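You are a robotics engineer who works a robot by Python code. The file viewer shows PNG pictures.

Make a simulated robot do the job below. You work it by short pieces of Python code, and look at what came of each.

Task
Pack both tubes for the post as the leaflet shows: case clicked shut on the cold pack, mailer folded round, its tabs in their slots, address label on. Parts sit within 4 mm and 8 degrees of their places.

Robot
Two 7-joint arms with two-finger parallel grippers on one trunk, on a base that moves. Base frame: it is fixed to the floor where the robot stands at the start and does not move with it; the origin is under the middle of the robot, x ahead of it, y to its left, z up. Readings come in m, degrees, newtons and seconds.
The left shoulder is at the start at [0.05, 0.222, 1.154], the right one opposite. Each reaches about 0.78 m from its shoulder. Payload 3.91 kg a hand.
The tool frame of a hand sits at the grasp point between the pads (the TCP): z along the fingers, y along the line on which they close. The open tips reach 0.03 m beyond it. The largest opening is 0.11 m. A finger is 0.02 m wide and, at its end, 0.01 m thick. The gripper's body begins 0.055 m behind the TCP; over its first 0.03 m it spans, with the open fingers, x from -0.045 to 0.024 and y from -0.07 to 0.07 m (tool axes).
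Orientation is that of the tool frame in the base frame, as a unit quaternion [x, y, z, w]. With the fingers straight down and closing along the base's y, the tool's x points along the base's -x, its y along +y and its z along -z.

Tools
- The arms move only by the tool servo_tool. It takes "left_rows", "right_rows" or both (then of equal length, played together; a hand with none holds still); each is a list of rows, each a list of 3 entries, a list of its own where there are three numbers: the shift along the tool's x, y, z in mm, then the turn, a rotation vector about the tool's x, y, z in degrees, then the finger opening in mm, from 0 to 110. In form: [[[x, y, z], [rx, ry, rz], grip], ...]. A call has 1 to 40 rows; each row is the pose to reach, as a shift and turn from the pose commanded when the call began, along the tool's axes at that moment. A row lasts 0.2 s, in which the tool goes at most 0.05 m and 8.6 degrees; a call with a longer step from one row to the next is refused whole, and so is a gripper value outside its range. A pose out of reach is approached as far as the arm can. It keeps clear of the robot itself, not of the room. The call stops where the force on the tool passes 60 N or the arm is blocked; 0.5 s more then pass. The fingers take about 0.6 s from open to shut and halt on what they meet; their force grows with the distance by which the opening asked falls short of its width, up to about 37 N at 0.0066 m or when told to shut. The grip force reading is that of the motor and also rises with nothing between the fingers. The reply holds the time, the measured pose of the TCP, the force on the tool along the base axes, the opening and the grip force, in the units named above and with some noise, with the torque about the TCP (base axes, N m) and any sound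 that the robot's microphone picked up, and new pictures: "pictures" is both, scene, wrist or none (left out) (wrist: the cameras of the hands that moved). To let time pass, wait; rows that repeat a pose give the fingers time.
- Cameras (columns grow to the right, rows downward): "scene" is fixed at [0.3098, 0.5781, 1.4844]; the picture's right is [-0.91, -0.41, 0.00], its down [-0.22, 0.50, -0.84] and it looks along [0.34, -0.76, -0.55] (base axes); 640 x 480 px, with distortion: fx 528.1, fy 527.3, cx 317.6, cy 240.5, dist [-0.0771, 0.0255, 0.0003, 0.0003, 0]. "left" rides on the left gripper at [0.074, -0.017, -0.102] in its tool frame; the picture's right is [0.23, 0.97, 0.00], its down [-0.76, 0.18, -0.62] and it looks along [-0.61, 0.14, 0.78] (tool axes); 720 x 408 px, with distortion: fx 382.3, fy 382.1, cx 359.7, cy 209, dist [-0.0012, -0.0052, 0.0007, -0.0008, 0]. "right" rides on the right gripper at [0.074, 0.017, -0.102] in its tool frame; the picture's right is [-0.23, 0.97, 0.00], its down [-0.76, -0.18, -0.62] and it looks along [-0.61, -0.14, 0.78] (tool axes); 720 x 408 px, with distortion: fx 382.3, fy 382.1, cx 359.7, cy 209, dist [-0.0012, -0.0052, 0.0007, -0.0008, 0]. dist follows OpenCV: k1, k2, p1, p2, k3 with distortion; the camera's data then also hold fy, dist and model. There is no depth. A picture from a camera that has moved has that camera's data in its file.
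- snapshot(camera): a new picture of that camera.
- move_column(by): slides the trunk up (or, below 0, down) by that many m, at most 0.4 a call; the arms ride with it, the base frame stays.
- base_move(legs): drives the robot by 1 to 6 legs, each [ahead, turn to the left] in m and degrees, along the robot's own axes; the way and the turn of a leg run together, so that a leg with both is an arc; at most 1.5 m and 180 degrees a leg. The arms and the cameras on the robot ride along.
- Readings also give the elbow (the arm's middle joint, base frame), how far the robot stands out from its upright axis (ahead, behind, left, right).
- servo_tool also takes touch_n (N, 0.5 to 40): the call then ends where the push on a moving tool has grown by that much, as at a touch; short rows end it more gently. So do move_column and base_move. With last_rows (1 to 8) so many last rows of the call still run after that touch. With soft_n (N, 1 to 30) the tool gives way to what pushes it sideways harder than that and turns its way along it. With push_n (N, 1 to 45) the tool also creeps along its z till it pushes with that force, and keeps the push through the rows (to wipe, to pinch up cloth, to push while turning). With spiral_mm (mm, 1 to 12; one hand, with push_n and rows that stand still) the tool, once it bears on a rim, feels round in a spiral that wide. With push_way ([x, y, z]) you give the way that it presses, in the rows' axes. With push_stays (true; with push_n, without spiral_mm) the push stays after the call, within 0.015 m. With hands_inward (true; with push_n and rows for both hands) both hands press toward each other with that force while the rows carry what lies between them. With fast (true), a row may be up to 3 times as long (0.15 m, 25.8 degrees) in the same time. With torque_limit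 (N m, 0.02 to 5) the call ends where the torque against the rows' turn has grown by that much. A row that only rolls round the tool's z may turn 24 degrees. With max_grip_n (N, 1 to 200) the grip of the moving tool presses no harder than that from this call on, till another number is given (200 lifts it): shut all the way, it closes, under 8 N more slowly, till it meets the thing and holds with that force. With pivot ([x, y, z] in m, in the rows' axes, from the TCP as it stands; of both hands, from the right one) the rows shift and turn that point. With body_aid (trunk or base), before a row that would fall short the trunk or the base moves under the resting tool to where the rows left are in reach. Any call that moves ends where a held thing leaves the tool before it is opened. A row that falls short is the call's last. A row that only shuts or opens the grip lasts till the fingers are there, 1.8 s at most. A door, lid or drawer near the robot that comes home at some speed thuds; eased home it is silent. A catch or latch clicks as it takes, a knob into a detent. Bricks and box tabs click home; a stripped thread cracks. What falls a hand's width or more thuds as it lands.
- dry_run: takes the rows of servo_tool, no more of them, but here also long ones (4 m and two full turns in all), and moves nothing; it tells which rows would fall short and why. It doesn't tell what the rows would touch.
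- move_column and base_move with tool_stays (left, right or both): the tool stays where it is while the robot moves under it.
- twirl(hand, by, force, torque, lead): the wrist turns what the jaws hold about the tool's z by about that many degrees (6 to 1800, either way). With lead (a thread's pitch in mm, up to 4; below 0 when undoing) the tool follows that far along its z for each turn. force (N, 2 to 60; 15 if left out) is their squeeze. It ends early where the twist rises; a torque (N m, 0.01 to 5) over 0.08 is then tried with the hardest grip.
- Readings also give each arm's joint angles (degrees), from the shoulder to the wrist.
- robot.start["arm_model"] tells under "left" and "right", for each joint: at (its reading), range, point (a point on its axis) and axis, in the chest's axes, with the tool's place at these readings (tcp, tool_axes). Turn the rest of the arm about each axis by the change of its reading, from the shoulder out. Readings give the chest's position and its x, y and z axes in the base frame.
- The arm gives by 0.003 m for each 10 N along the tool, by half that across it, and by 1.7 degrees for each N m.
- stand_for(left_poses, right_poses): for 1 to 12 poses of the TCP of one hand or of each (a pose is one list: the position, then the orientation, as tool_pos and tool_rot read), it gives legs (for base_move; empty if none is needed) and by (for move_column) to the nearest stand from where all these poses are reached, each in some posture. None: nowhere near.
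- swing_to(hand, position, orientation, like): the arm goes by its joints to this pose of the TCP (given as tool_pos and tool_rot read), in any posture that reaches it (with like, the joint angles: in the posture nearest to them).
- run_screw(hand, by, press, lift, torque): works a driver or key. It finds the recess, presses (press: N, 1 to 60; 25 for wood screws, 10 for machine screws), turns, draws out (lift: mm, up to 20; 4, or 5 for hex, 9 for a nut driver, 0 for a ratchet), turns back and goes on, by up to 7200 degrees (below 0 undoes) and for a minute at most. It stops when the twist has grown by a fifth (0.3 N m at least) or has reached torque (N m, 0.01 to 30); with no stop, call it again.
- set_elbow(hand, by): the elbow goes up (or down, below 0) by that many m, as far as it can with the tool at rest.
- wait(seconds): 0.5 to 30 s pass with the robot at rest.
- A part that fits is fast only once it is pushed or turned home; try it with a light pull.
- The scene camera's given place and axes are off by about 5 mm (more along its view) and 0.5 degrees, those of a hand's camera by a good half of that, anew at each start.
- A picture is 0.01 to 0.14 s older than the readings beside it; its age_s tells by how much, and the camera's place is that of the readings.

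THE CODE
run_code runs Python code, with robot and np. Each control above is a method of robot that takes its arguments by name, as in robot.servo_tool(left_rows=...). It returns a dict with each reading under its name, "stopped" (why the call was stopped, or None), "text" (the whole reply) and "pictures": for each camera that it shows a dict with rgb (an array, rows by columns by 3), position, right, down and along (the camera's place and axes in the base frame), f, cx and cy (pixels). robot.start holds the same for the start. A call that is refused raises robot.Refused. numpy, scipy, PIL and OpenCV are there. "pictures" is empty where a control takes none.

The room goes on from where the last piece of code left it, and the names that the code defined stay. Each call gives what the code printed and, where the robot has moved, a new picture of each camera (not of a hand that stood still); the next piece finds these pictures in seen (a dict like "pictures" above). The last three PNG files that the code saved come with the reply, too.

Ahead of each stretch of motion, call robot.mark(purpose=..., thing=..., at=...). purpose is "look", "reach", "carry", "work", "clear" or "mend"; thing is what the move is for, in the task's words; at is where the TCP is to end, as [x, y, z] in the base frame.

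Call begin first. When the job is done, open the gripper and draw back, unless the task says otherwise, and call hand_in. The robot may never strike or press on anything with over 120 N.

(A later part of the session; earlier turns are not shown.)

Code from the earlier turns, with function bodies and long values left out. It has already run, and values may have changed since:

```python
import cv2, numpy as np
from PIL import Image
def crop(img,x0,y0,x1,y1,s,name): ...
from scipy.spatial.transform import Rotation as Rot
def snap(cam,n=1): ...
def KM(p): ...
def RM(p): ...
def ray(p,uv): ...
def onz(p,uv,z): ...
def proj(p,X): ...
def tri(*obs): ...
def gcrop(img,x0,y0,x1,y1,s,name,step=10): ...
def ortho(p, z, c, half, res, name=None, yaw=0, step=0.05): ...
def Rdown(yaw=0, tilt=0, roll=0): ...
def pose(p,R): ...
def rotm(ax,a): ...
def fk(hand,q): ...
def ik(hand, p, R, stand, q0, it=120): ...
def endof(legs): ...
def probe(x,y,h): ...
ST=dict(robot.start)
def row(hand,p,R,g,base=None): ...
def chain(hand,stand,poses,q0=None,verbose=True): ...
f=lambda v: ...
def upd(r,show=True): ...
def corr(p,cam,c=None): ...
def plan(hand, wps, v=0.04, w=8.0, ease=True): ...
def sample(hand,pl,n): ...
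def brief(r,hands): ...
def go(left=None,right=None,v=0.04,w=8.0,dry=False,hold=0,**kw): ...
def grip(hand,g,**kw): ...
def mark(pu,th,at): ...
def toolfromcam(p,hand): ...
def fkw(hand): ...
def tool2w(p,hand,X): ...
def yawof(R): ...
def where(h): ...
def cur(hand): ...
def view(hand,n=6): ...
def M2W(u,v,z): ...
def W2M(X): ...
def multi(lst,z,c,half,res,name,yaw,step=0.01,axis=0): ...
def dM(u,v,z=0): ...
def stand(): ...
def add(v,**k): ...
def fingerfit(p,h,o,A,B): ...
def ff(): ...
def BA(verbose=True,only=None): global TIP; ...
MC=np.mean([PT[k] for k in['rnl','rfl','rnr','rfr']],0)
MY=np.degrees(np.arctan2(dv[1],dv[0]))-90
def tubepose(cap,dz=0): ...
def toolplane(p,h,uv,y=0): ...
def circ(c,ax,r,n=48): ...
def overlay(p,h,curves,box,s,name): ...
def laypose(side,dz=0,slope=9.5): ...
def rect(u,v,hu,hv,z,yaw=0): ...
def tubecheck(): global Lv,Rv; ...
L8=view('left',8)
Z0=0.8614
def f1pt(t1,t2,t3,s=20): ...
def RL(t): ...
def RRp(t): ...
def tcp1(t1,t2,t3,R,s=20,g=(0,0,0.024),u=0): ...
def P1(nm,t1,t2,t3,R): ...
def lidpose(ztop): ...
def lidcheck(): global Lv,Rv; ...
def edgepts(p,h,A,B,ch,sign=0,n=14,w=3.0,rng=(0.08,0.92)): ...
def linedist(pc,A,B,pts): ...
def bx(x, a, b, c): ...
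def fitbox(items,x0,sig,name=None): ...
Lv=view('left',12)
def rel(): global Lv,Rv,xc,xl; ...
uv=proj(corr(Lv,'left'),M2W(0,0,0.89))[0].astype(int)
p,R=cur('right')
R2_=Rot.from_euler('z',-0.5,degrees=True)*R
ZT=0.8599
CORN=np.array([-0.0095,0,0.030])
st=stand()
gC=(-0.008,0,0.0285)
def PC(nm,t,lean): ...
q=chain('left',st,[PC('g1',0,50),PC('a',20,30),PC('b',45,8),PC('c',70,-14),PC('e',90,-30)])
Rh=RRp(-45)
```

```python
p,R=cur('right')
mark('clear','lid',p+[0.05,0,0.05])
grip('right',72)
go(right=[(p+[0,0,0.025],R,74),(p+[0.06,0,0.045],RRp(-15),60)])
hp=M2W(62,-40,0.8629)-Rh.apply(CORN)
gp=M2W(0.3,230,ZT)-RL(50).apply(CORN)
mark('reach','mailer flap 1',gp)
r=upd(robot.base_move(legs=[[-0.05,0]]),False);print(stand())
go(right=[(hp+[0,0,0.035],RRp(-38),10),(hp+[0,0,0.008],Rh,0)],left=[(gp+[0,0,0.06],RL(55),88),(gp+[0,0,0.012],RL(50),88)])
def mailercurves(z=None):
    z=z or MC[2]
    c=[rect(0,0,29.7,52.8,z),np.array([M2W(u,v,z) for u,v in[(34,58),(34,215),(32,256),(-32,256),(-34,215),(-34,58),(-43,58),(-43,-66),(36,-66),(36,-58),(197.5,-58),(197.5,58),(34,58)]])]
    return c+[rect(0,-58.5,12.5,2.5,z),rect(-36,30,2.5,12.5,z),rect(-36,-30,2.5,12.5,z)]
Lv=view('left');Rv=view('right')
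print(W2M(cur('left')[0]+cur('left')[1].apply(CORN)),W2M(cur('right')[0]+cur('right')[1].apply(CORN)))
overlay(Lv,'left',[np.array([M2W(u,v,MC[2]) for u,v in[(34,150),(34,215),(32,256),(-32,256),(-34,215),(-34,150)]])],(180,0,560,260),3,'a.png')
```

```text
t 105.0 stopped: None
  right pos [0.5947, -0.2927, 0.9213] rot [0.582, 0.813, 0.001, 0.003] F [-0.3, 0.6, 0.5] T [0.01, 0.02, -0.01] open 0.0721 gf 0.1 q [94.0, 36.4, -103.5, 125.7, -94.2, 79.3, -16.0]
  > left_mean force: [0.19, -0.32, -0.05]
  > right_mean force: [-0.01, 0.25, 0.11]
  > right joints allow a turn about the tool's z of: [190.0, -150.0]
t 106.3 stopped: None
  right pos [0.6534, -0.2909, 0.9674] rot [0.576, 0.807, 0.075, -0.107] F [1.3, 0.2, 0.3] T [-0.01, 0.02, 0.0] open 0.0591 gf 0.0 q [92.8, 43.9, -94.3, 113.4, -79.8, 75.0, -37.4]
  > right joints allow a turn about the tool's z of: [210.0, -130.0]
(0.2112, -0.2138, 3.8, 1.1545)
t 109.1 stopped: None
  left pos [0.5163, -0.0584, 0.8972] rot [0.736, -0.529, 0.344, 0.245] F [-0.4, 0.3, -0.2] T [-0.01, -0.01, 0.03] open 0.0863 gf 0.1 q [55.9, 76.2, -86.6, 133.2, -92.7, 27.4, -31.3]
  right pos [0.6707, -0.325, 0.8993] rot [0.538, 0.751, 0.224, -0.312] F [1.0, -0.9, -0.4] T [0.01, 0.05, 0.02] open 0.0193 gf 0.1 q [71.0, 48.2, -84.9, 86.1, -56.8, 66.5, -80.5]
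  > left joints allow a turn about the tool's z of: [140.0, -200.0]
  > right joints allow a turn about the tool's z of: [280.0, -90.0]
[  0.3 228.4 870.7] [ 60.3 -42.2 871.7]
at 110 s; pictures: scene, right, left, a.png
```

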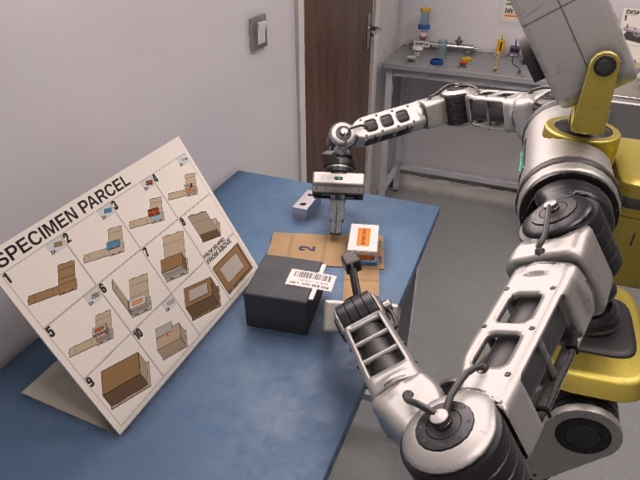

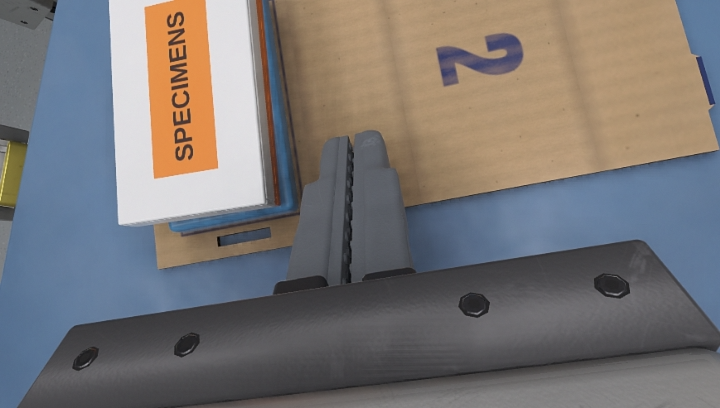

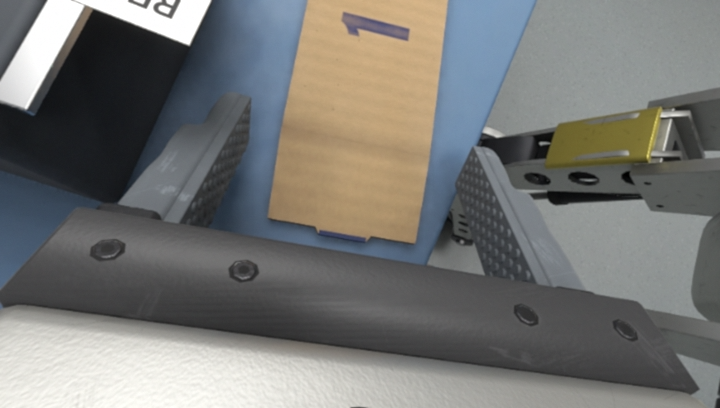

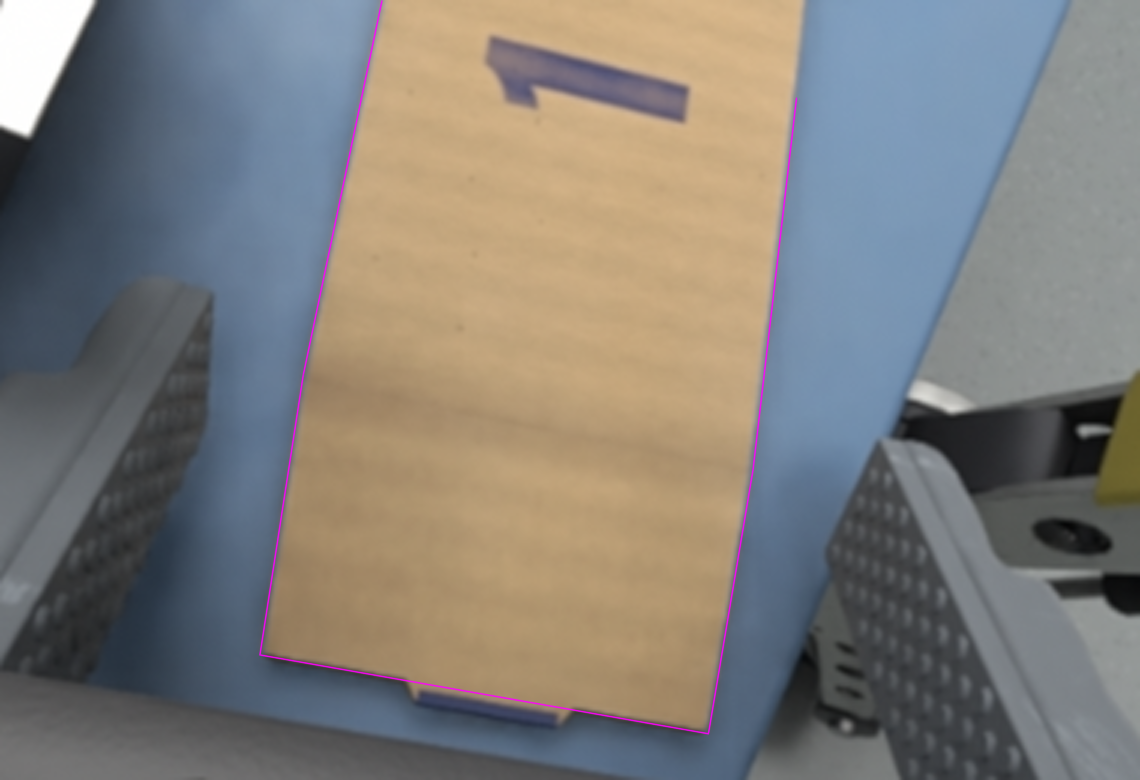

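```python
L9=Lv
gcrop(L8['rgb'],265,110,425,230,8,'a.png');gcrop(L9['rgb'],100,0,260,120,8,'b.png')
print([W2M(onz(corr(L8,'left'),u,0.935)) for u in[(287.5,136.5),(408.5,154),(410,214.5),(278.5,197)]],W2M(onz(corr(L9,'left'),(191,45.5),0.935)))
mark('work','mailer',hp)
p,R=cur('right')
go(right=[(p+dM(0,1,-14),R,0)],v=0.003,touch_n=3)
print(W2M(cur('right')[0]+cur('right')[1].apply(CORN)))
r=robot.servo_tool(right_rows=[[[0,0,0],[0,0,0],0]]*2,push_n=5,push_way=list(map(float,R.inv().apply([0,0,-1]))),push_stays=True);upd(r,False);brief(r,['right'])
mark('reach','mailer flap 1',gp+dM(0,18))
p,R=cur('left')
go(left=[(p+dM(0,19,-5),RL(50),76),(p+dM(0,19,-16),RL(50),74)],v=0.003,touch_n=2.5)
print(W2M(cur('left')[0]+cur('left')[1].apply(CORN)));where('left')
```

```text
[array([124.3, 174.2, 935. ]), array([ 44. , 184.3, 935. ]), array([ 50.2, 229.3, 935. ]), array([130.3, 217.8, 935. ])] [ 49.9 229.8 935. ]
t 111.3 stopped: stopped in row 5 (right hand): the force on the tool changed by as much as was asked; the commanded pose now lies on the row's line, as far along as the tool got
  right pos [0.669, -0.3236, 0.8916] rot [0.539, 0.751, 0.223, -0.309] F [-0.4, 0.5, 1.0] T [-0.01, -0.01, 0.01] open 0.001 gf 0.1 q [70.2, 47.8, -85.1, 85.9, -57.7, 65.7, -80.6]
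  > right joints allow a turn about the tool's z of: [280.0, -90.0]
  > stopped in row 5 (right hand): the force on the tool changed by as much as was asked; the commanded pose now lies on the row's line, as far along as the tool got
[ 59.6 -41.3 863.5]
t 112.3 stopped: None
  right pos [0.6724, -0.3231, 0.8909] rot [0.538, 0.75, 0.224, -0.313] F [-1.1, -0.6, 7.6] T [0.07, 0.08, 0.01] open 0.0 gf 29.0 q [69.9, 47.4, -84.9, 85.0, -57.1, 66.1, -81.3]
  > left_mean force: [-0.14, 0.02, 0.29]
  > right_mean force: [-1.05, -0.94, 4.98]
  > right joints allow a turn about the tool's z of: [280.0, -90.0]
t 115.1 stopped: stopped in row 11 (left hand): the force on the tool changed by as much as was asked; the commanded pose now lies on the row's line, as far along as the tool got
  left pos [0.5106, -0.0412, 0.8869] rot [0.737, -0.527, 0.344, 0.247] F [1.1, 0.8, 1.0] T [0.01, 0.0, 0.0] open 0.0764 gf 0.2 q [53.7, 79.2, -86.8, 131.9, -85.2, 25.9, -41.3]
  > left joints allow a turn about the tool's z of: [130.0, -210.0]
  > stopped in row 11 (left hand): the force on the tool changed by as much as was asked; the commanded pose now lies on the row's line, as far along as the tool got
[ -0.7 247.4 860.5]
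  cam-derived left [ 0.5101 -0.0409  0.887 ] yaw 108.8 z-axis [ 0.2458 -0.7268 -0.6413]
at 115 s; pictures: scene, right, left, a.png, b.png
```

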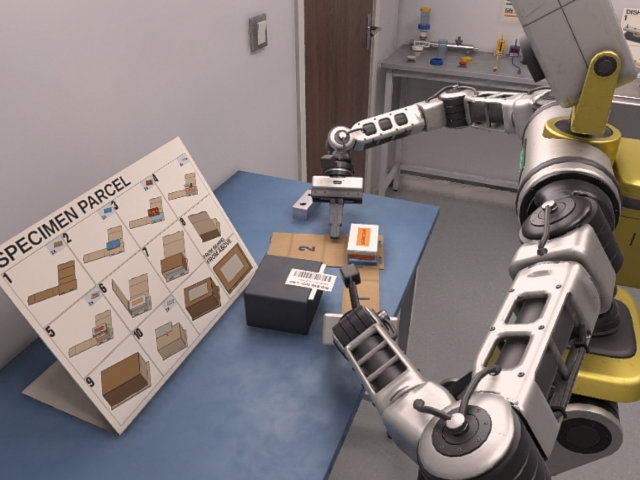

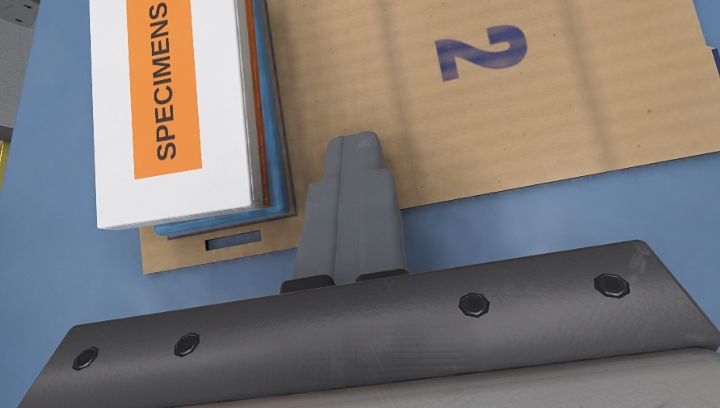

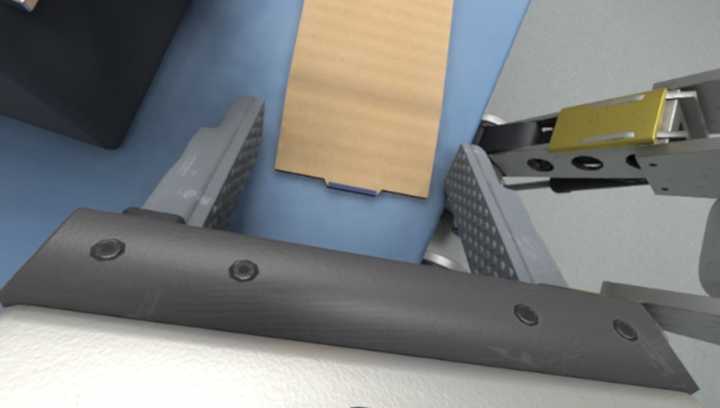

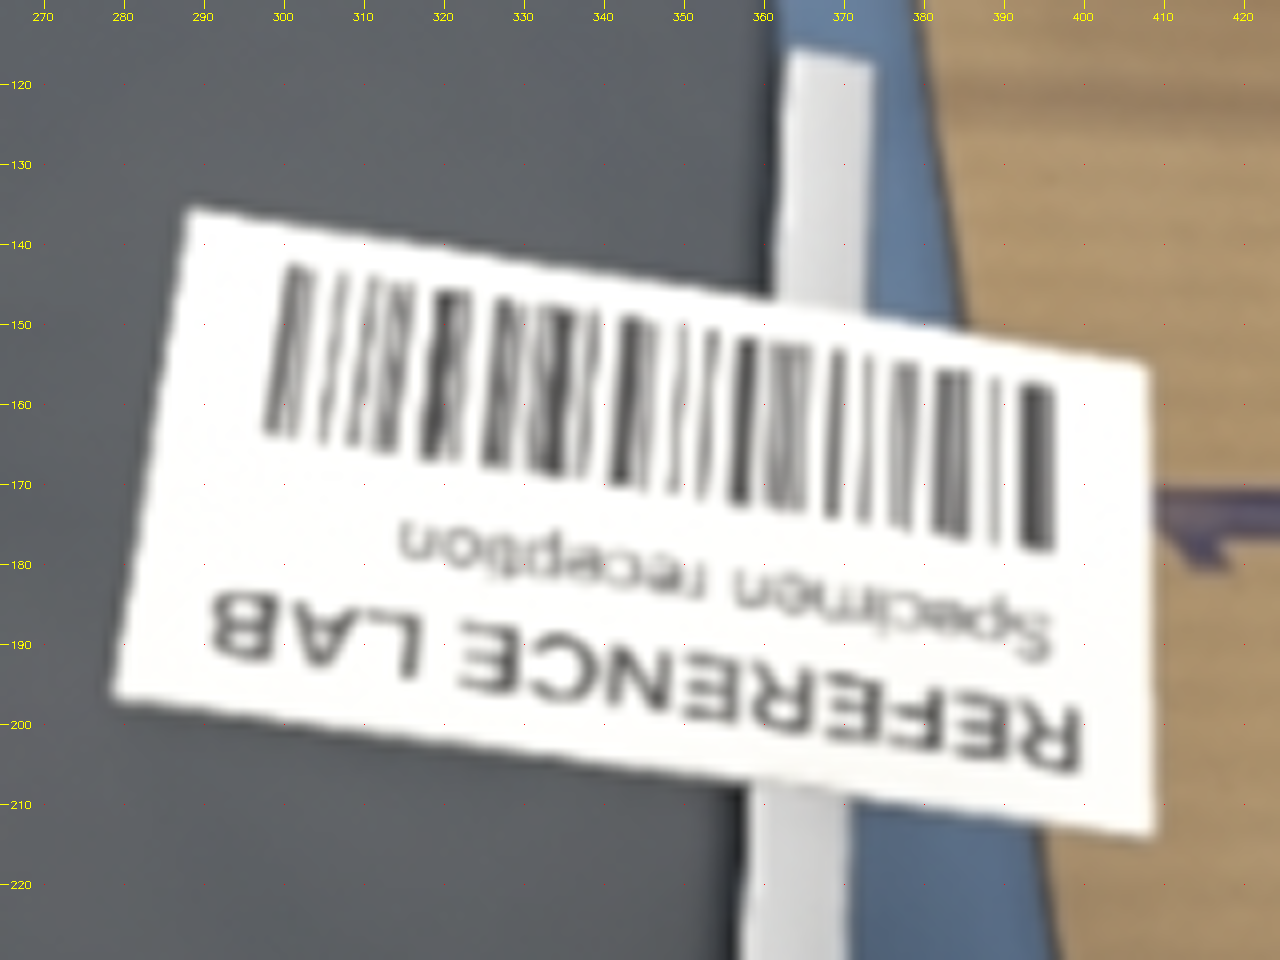

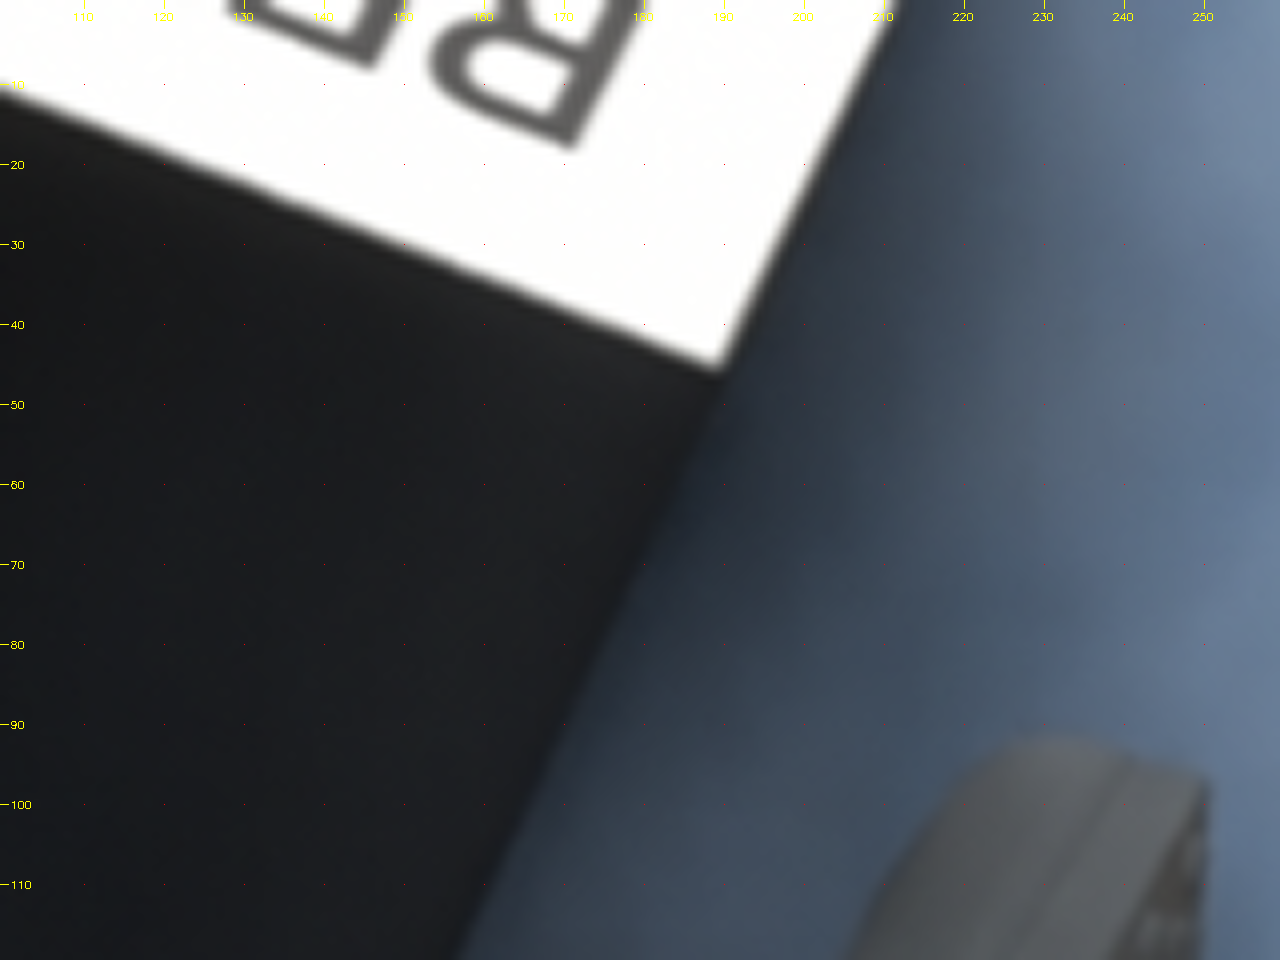

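```python
grip('left',50,max_grip_n=12)
p,R=cur('left');c=W2M(p+R.apply(CORN));print(c)
g1=R.inv().apply(M2W(c[0],c[1],Z0+0.0005)-p);s1=c[1]-215;u1=c[0];rad=c[1]-57.5
def arc1(t,lean,dr=0):
    a=np.radians(t);Rr=RL(lean);return (M2W(u1,57.5+(rad-dr)*np.cos(a),Z0+0.0005+(rad-dr)*np.sin(a)/1000)-Rr.apply(g1),Rr,50)
if ST['left_opening']>0.06:
    mark('work','mailer flap 1',arc1(90,-28)[0])
    go(left=[arc1(t,50-t*0.6,min(1.0,t/10)) for t in range(5,36,5)],v=0.02,hold=2)
Rv=view('right');overlay(Rv,'right',mailercurves(),(0,0,720,300),2,'a.png')
```

```text
t 116.4 stopped: None
  left pos [0.5106, -0.0416, 0.8873] rot [0.735, -0.528, 0.346, 0.248] F [0.7, -0.1, 2.2] T [-0.04, 0.05, -0.03] open 0.0633 gf 10.6 q [53.6, 79.2, -86.8, 131.9, -85.2, 25.7, -41.4]
  > left_mean force: [0.02, 0.17, 0.93]
  > right_mean force: [-1.39, -1.0, 5.7]
  > left joints allow a turn about the tool's z of: [130.0, -210.0]
[ -0.7 246.1 861.1]
t 118.5 stopped: None
  left pos [0.5259, -0.0833, 0.9982] rot [0.788, -0.563, 0.202, 0.144] F [-0.2, 1.9, 0.3] T [0.04, 0.03, 0.03] open 0.0633 gf 10.0 q [77.8, 60.1, -74.2, 137.4, -91.1, 69.2, 1.8]
  > left_mean force: [-1.55, 1.01, 0.48]
  > right_mean force: [0.54, 0.3, 5.13]
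  > left joints allow a turn about the tool's z of: [170.0, -170.0]
at 119 s; pictures: scene, left, a.png
```

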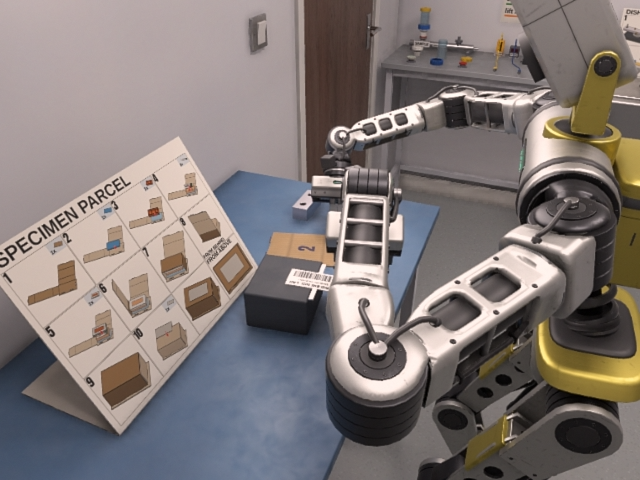

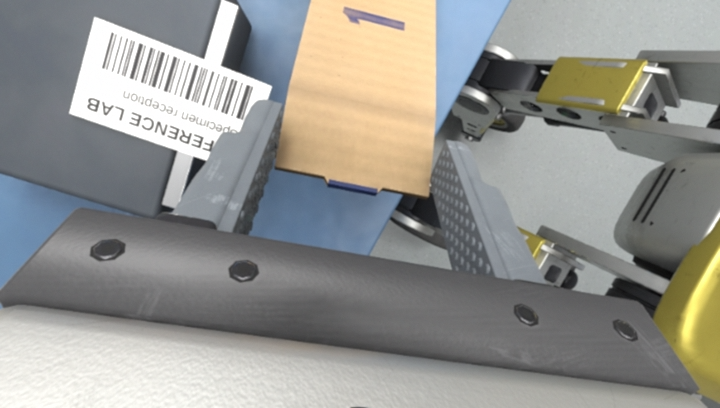

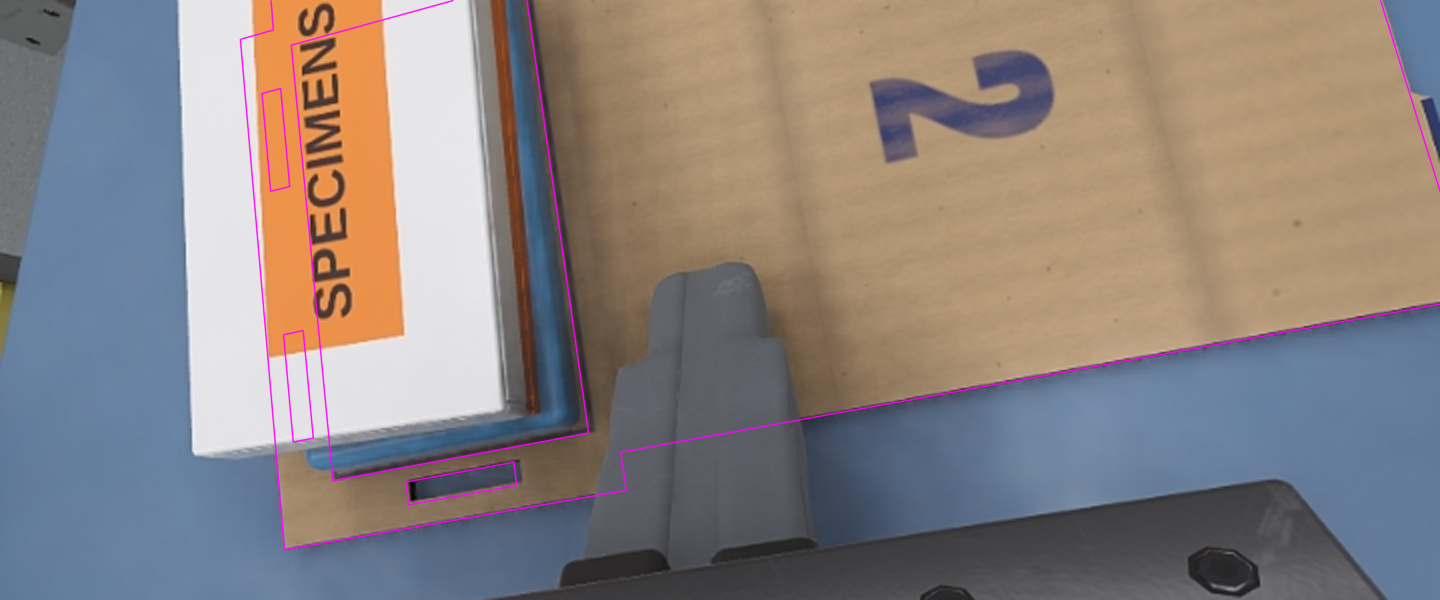

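```python
def FM(h):
    F=np.array(ST.get(h+'_mean force'));c,s=np.cos(np.radians(MY)),np.sin(np.radians(MY));return np.array([c*F[0]+s*F[1],-s*F[0]+c*F[1],F[2]]).round(2)
p,R=cur('left');print(W2M(p+R.apply(g1)),W2M(arc1(35,29,1)[0]+RL(29).apply(g1)))
go(left=[arc1(t,29-(t-35)*57/55,0.5) for t in range(40,91,5)],v=0.025,hold=2)
p,R=cur('left');print(W2M(p+R.apply(g1)),FM('left'),FM('right'))
Rv=view('right');Sv=view('scene');Image.fromarray(Rv['rgb']).save('a.png');gcrop(Sv['rgb'],290,120,430,300,6,'b.png')
```

```text
[  0.8 213.5 969. ] [ -0.7 211.2 969.5]
t 121.0 stopped: None
  left pos [0.582, -0.2607, 1.0723] rot [0.792, -0.561, -0.196, -0.141] F [1.6, 0.9, 2.2] T [0.05, 0.09, 0.28] open 0.0632 gf 9.2 q [114.0, -16.4, -103.0, 64.8, -59.6, 111.1, 2.5]
  > left_mean force: [1.79, 0.71, 1.01]
  > right_mean force: [-0.77, -0.75, 5.57]
  > left joints allow a turn about the tool's z of: [170.0, -100.0]
[  -3.5   55.1 1050.5] [1.92 0.1  1.01] [-0.97 -0.46  5.57]
at 121 s; pictures: scene, left, a.png, b.png
```

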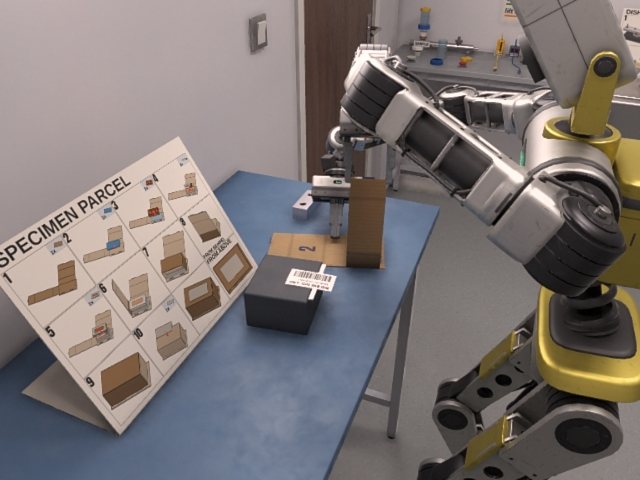

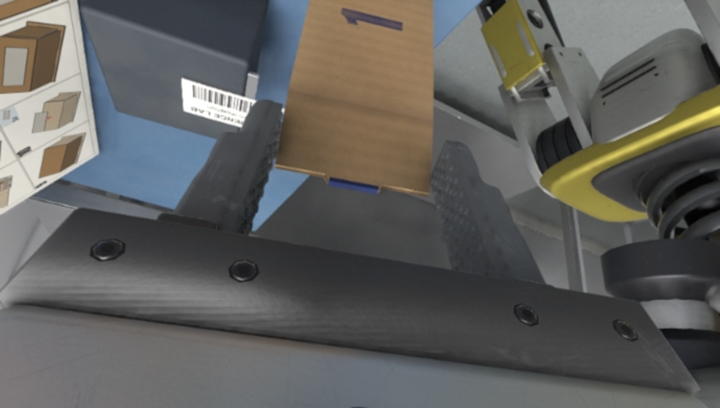

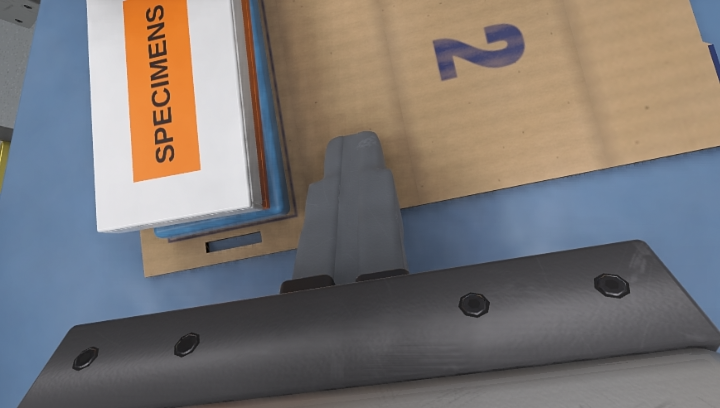

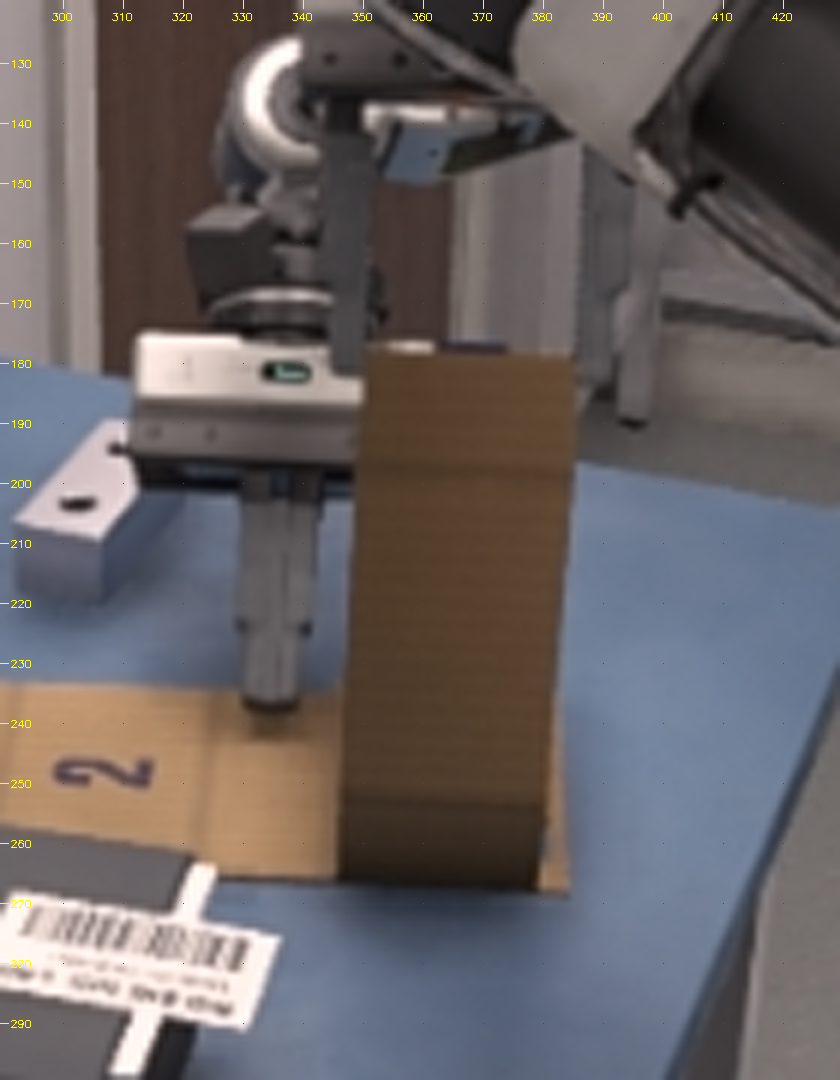

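```python
def lead1(t1,t2,t3,lean,u=-2.5):
    Rr=RL(lean);v,z=f1pt(t1,t2,t3,s1);return (M2W(u,v,z)-Rr.apply(g1),Rr,50)
wps=[lead1(90,t,t,-28+(t-90)*30/80) for t in range(100,171,10)]
q=chain('left',stand(),[(str(i),w[0],w[1]) for i,w in enumerate(wps)]+[('c',*lead1(90,180,230,5)[:2])])
p,R=cur('right')
rp=M2W(20,-235,0.985)
mark('clear','mailer',rp)
go(right=[(p+dM(0,-5,15),R,10),(p+dM(-5,-70,45),RRp(-55),50),(rp,RRp(-70),88)])
Rv=view('right');overlay(Rv,'right',mailercurves(),(150,0,600,260),3,'a.png');where('left');print(W2M(cur('left')[0]+cur('left')[1].apply(g1)))
```

```text
left 0 [ 118.  -20. -109.   61.  -53.  105.   -2.] err 0.000 max 0.000 [ 0.5  -0.09  1.28]
   left 1 [ 115.  -22. -106.   56.  -57.  104.   -2.] err 0.001 max 0.001 [ 0.5  -0.1   1.26]
   left 2 [ 111.  -22. -101.   52.  -63.  103.   -2.] err 0.016 max 0.016 [ 0.51 -0.1   1.25]
   left 3 [107. -22. -98.  50. -69. 101.  -2.] err 0.029 max 0.029 [ 0.51 -0.1   1.23]
   left 4 [103. -22. -96.  49. -73.  98.  -1.] err 0.036 max 0.036 [ 0.52 -0.1   1.21]
   left 5 [100. -22. -95.  50. -78.  94.  -0.] err 0.036 max 0.036 [ 0.52 -0.1   1.2 ]
   left 6 [ 96. -22. -94.  52. -82.  90.   1.] err 0.026 max 0.034 [ 0.52 -0.1   1.18]
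   left 7 [ 92. -22. -94.  55. -86.  85.   3.] err 0.006 max 0.022 [ 0.52 -0.1   1.16]
   left c [ 85. -18. -95.  62. -93.  80.   5.] err 0.000 max 0.000 [ 0.53 -0.08  1.13]
t 122.9 stopped: None
  right pos [0.6885, -0.506, 0.9819] rot [0.476, 0.668, 0.333, -0.465] F [-0.1, 0.7, 0.2] T [0.04, 0.0, 0.02] open 0.0875 gf 0.1 q [67.6, 55.5, -71.8, 53.2, -32.9, 104.8, -104.4]
  > right joints allow a turn about the tool's z of: [300.0, -70.0]
  cam-derived left [ 0.5821 -0.2616  1.072 ] yaw 108.6 z-axis [-0.1499  0.4434 -0.8837]
[  -3.2   53.8 1050.1]
at 123 s; pictures: scene, right, a.png
```

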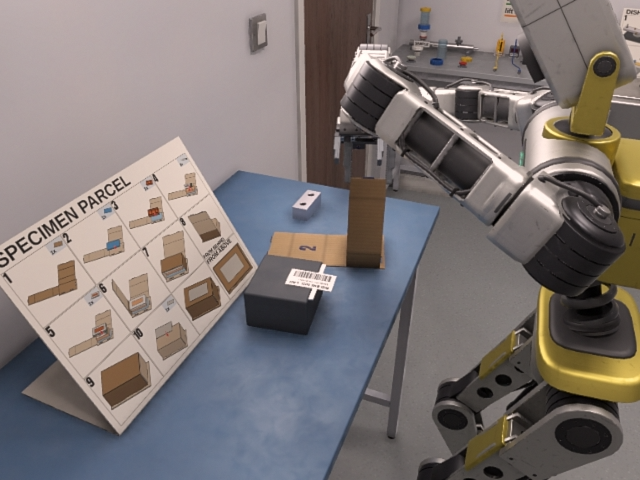

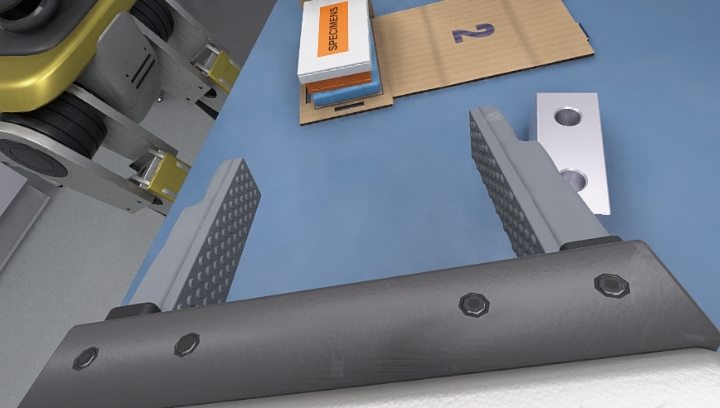

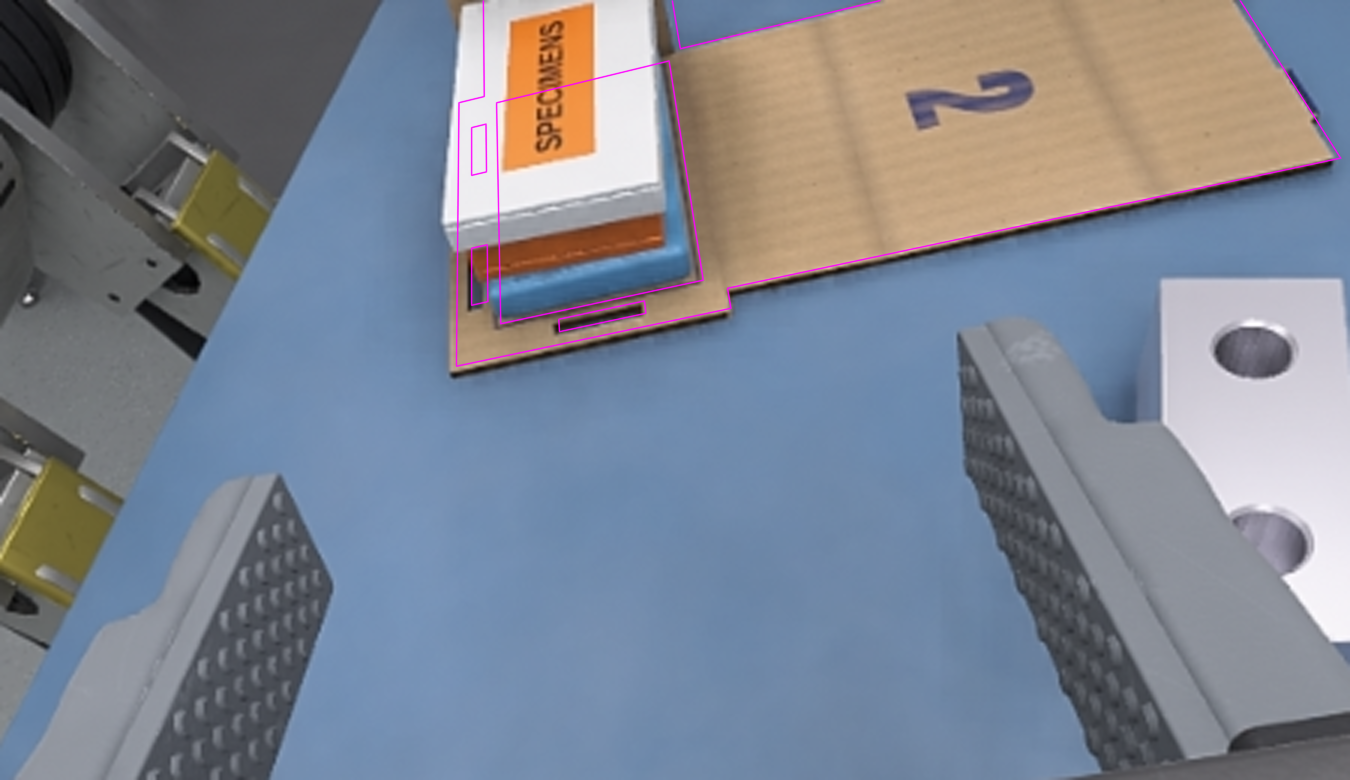

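```python
wps=[lead1(90,t,t,np.interp(t,[90,130,172],[-28,-3,8]),u=-3) for t in list(range(100,171,10))+[172]]
mark('work','mailer flap 1',wps[-1][0])
r=go(left=wps,v=0.025,hold=2)
p,R=cur('left');print(W2M(p+R.apply(g1)),FM('left'))
def flap1curves(t1,t2,t3,du=0,dv=0):
    a=np.radians([t1,t2,t3]);L=[42.5,115,41];v=57.5+np.r_[0,np.cumsum(L*np.cos(a))]+dv;z=Z0+np.r_[0,np.cumsum(L*np.sin(a))]/1000;w=[34,34,34,32]
    return [np.array([M2W(du+s*w[i],v[i],z[i]) for i in range(4)]) for s in(1,-1)]+[np.array([M2W(du+s*w[i],v[i],z[i]) for s in(1,-1)]) for i in range(4)]
Rv=view('right');Sv=view('scene');overlay(Rv,'right',flap1curves(90,172,172,-2),(230,0,450,150),5,'a.png');overlay(Sv,'scene',flap1curves(90,172,172,-2),(320,180,410,280),9,'b.png')
```

```text
t 125.2 stopped: None
  left pos [0.623, -0.3756, 0.9546] rot [0.81, -0.582, 0.056, 0.039] F [-0.9, 0.3, 0.2] T [-0.01, 0.02, 0.02] open 0.0632 gf 9.0 q [99.0, -17.7, -104.0, 64.8, -75.8, 71.0, 5.2]
  > left_mean force: [-0.31, 0.04, -0.1]
  > right_mean force: [0.26, 0.56, -0.02]
  > left joints allow a turn about the tool's z of: [170.0, -170.0]
[ -1.3 -84.4 924.4] [-0.28  0.14 -0.1 ]
at 125 s; pictures: scene, left, a.png, b.png
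```

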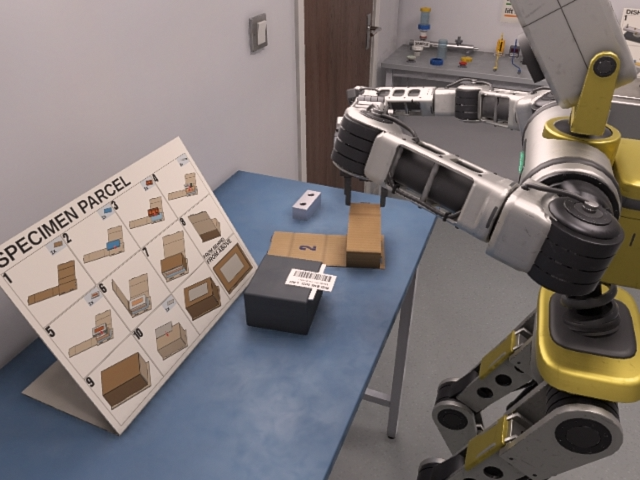

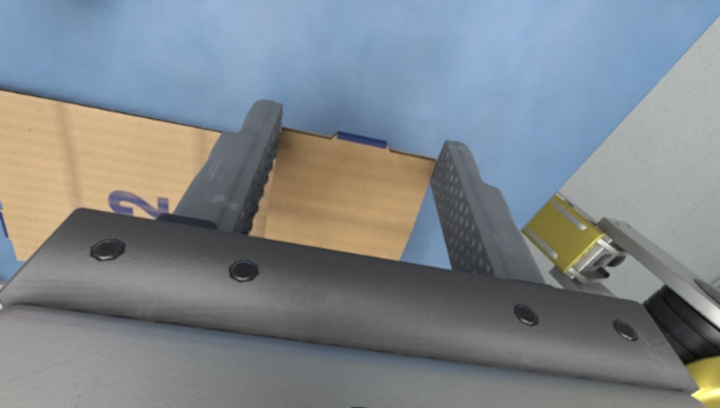

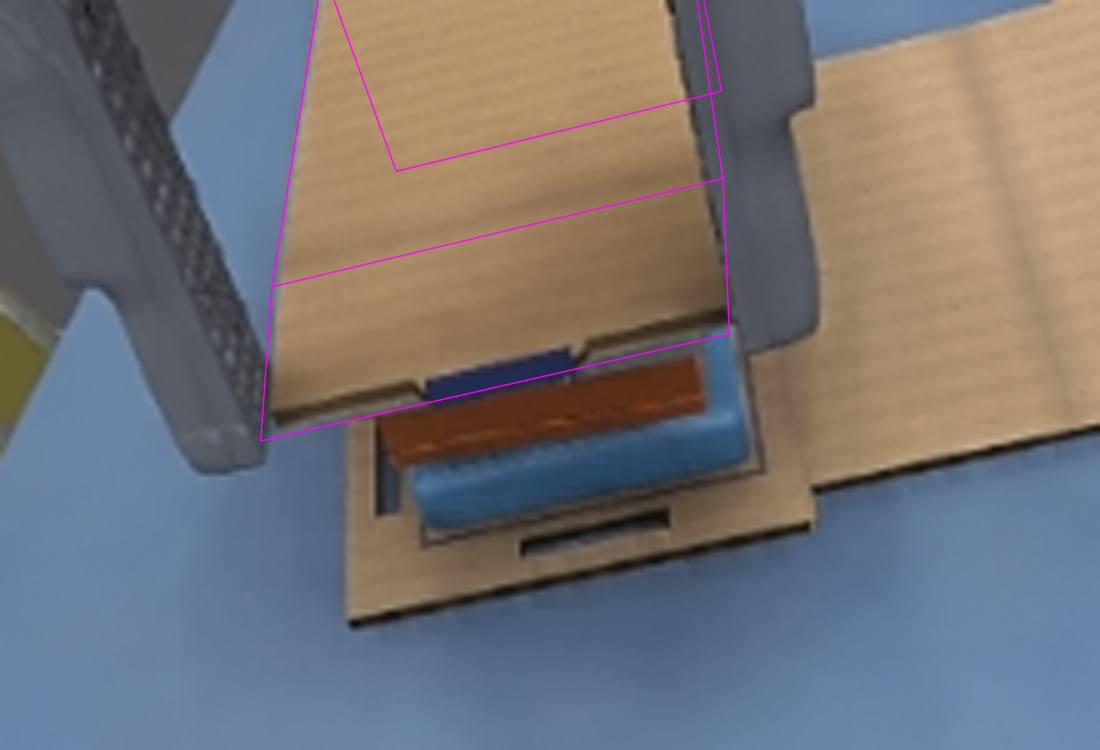

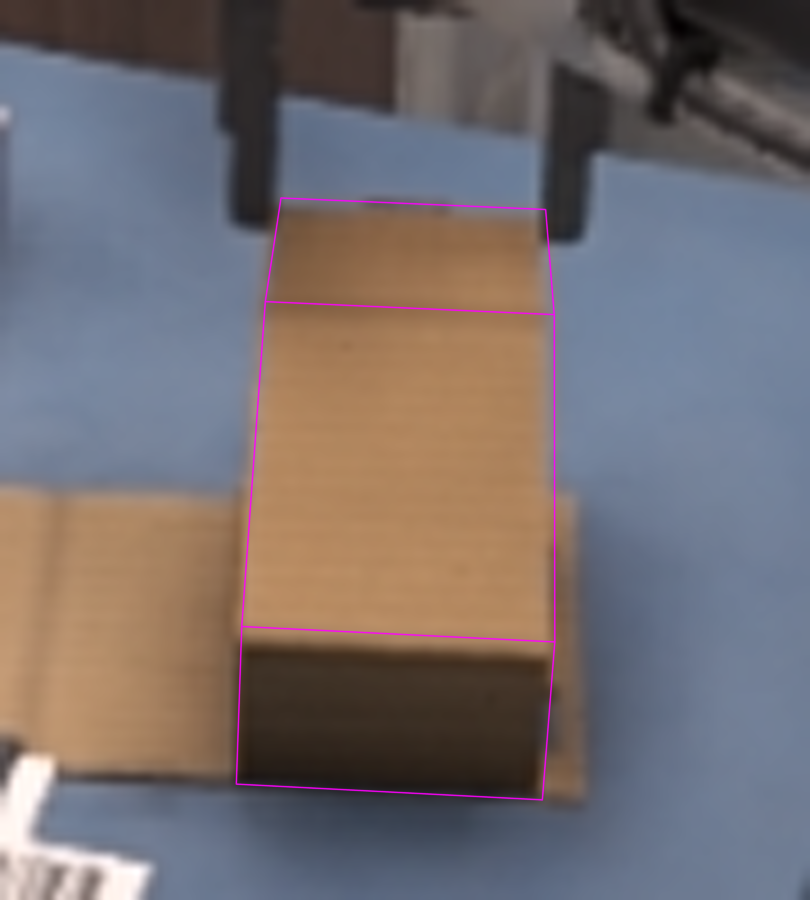

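```python
wps=[lead1(90,178,180,7,-1.3),lead1(90,182,192,5,-1.3),lead1(90,182,208,2,-1.3),lead1(90,182,222,-2,-1.3),lead1(90,182,234,-5,-1.3)]
mark('work','mailer flap 1',wps[-1][0])
r=go(left=wps,v=0.01,hold=2)
p,R=cur('left');print(W2M(p+R.apply(g1)),f1pt(90,182,234,s1),FM('left'))
Rv=view('right');Sv=view('scene');overlay(Rv,'right',flap1curves(90,182,234,-1),(230,0,450,150),5,'a.png');overlay(Sv,'scene',flap1curves(90,182,234,-1),(320,180,410,280),9,'b.png')
```

```text
DRY 7 left hand would fall short: row 6, 7, 8, 9 (row 6: joint 2 at its end (1 is at the shoulder); short by 0.006 m and 4.0 degrees; no clear posture reaches the last pose from here; it does with the base 0.1 m ahead and 0.0 to the left; it does with the tool turned by [-7.0, -13.0, -1.0] degrees about the base axes; with body_aid the robot looks for a place from which the rows are in reach)
[ -1.3 -84.4 924.4] (np.float64(-75.71006645349192), np.float64(0.8747261293541516)) [-0.28  0.14 -0.1 ]
at 125 s; pictures: scene, a.png, b.png
```

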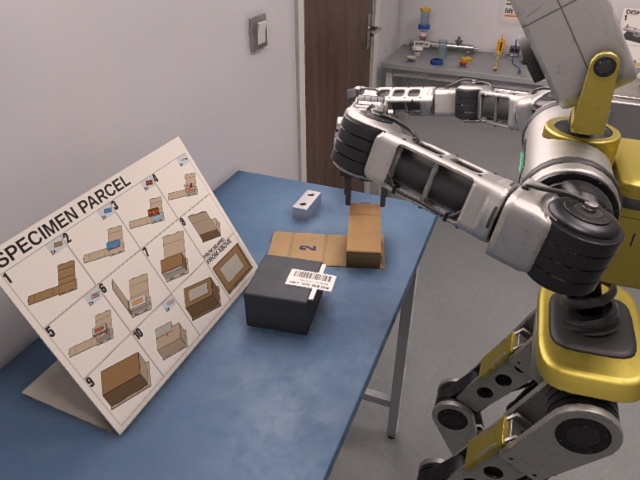

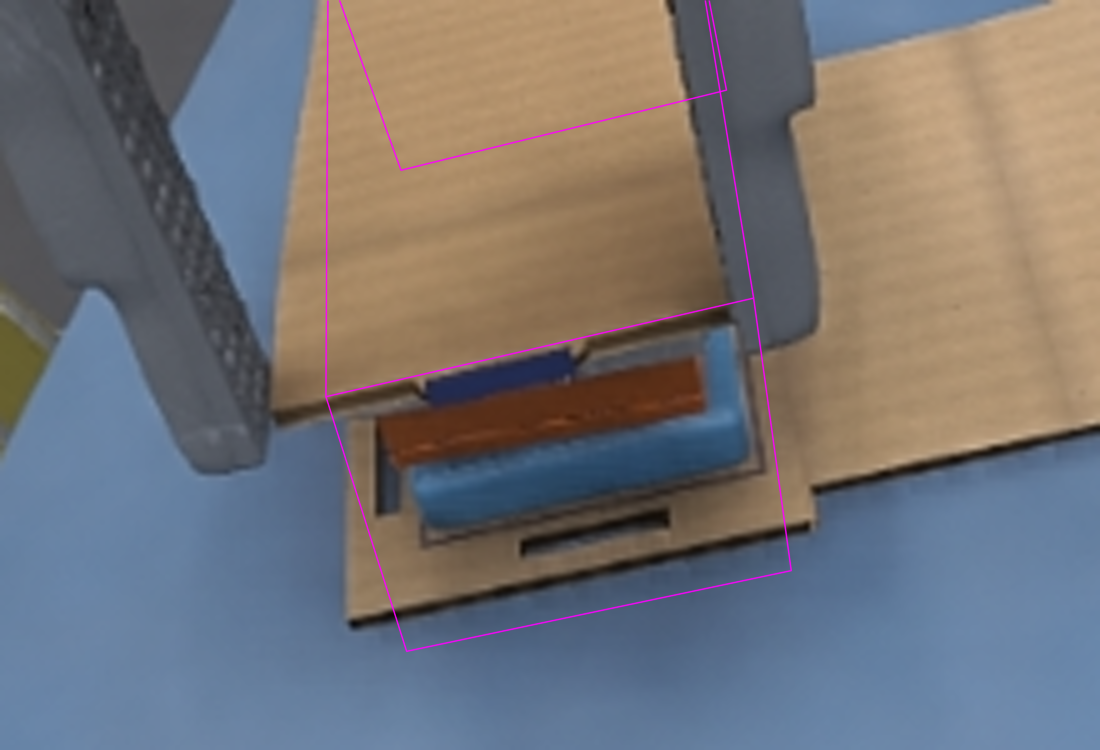

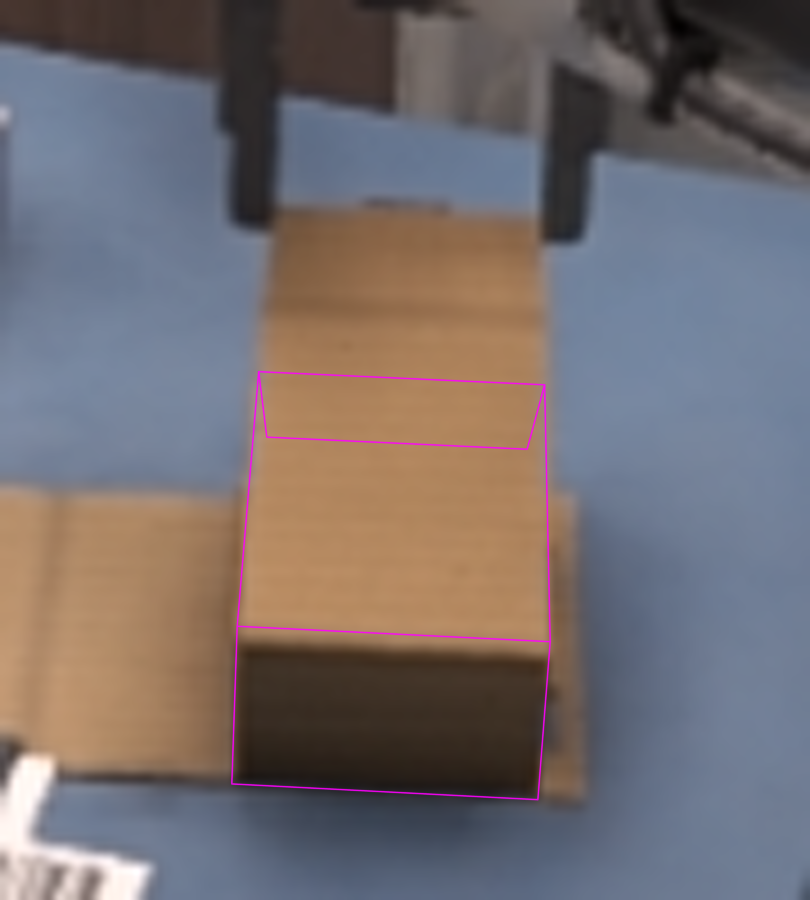

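```python
wps=[lead1(90,178,180,9,-1.3),lead1(90,182,192,9,-1.3),lead1(90,182,208,8,-1.3),lead1(90,182,222,7,-1.3),lead1(90,182,234,6,-1.3)]
mark('work','mailer flap 1',wps[-1][0])
r=go(left=wps,v=0.01,hold=2)
p,R=cur('left');print(W2M(p+R.apply(g1)),f1pt(90,182,234,s1),FM('left'))
Rv=view('right');Sv=view('scene');overlay(Rv,'right',flap1curves(90,182,234,-1),(230,0,450,150),5,'a.png');overlay(Sv,'scene',flap1curves(90,182,234,-1),(320,180,410,280),9,'b.png')
```

```text
t 127.1 stopped: None
  left pos [0.6204, -0.3682, 0.9066] rot [0.812, -0.581, 0.044, 0.032] F [1.0, -1.0, 2.8] T [0.0, -0.01, -0.03] open 0.0633 gf 10.4 q [94.2, -18.3, -108.2, 64.2, -78.2, 68.2, 5.5]
  > left_mean force: [1.23, -1.1, 3.25]
  > right_mean force: [0.2, -0.25, 0.0]
  > left joints allow a turn about the tool's z of: [170.0, -170.0]
[ -0.9 -75.8 876.5] (np.float64(-75.71006645349192), np.float64(0.8747261293541516)) [ 0.81 -1.44  3.25]
at 127 s; pictures: scene, left, a.png, b.png
```

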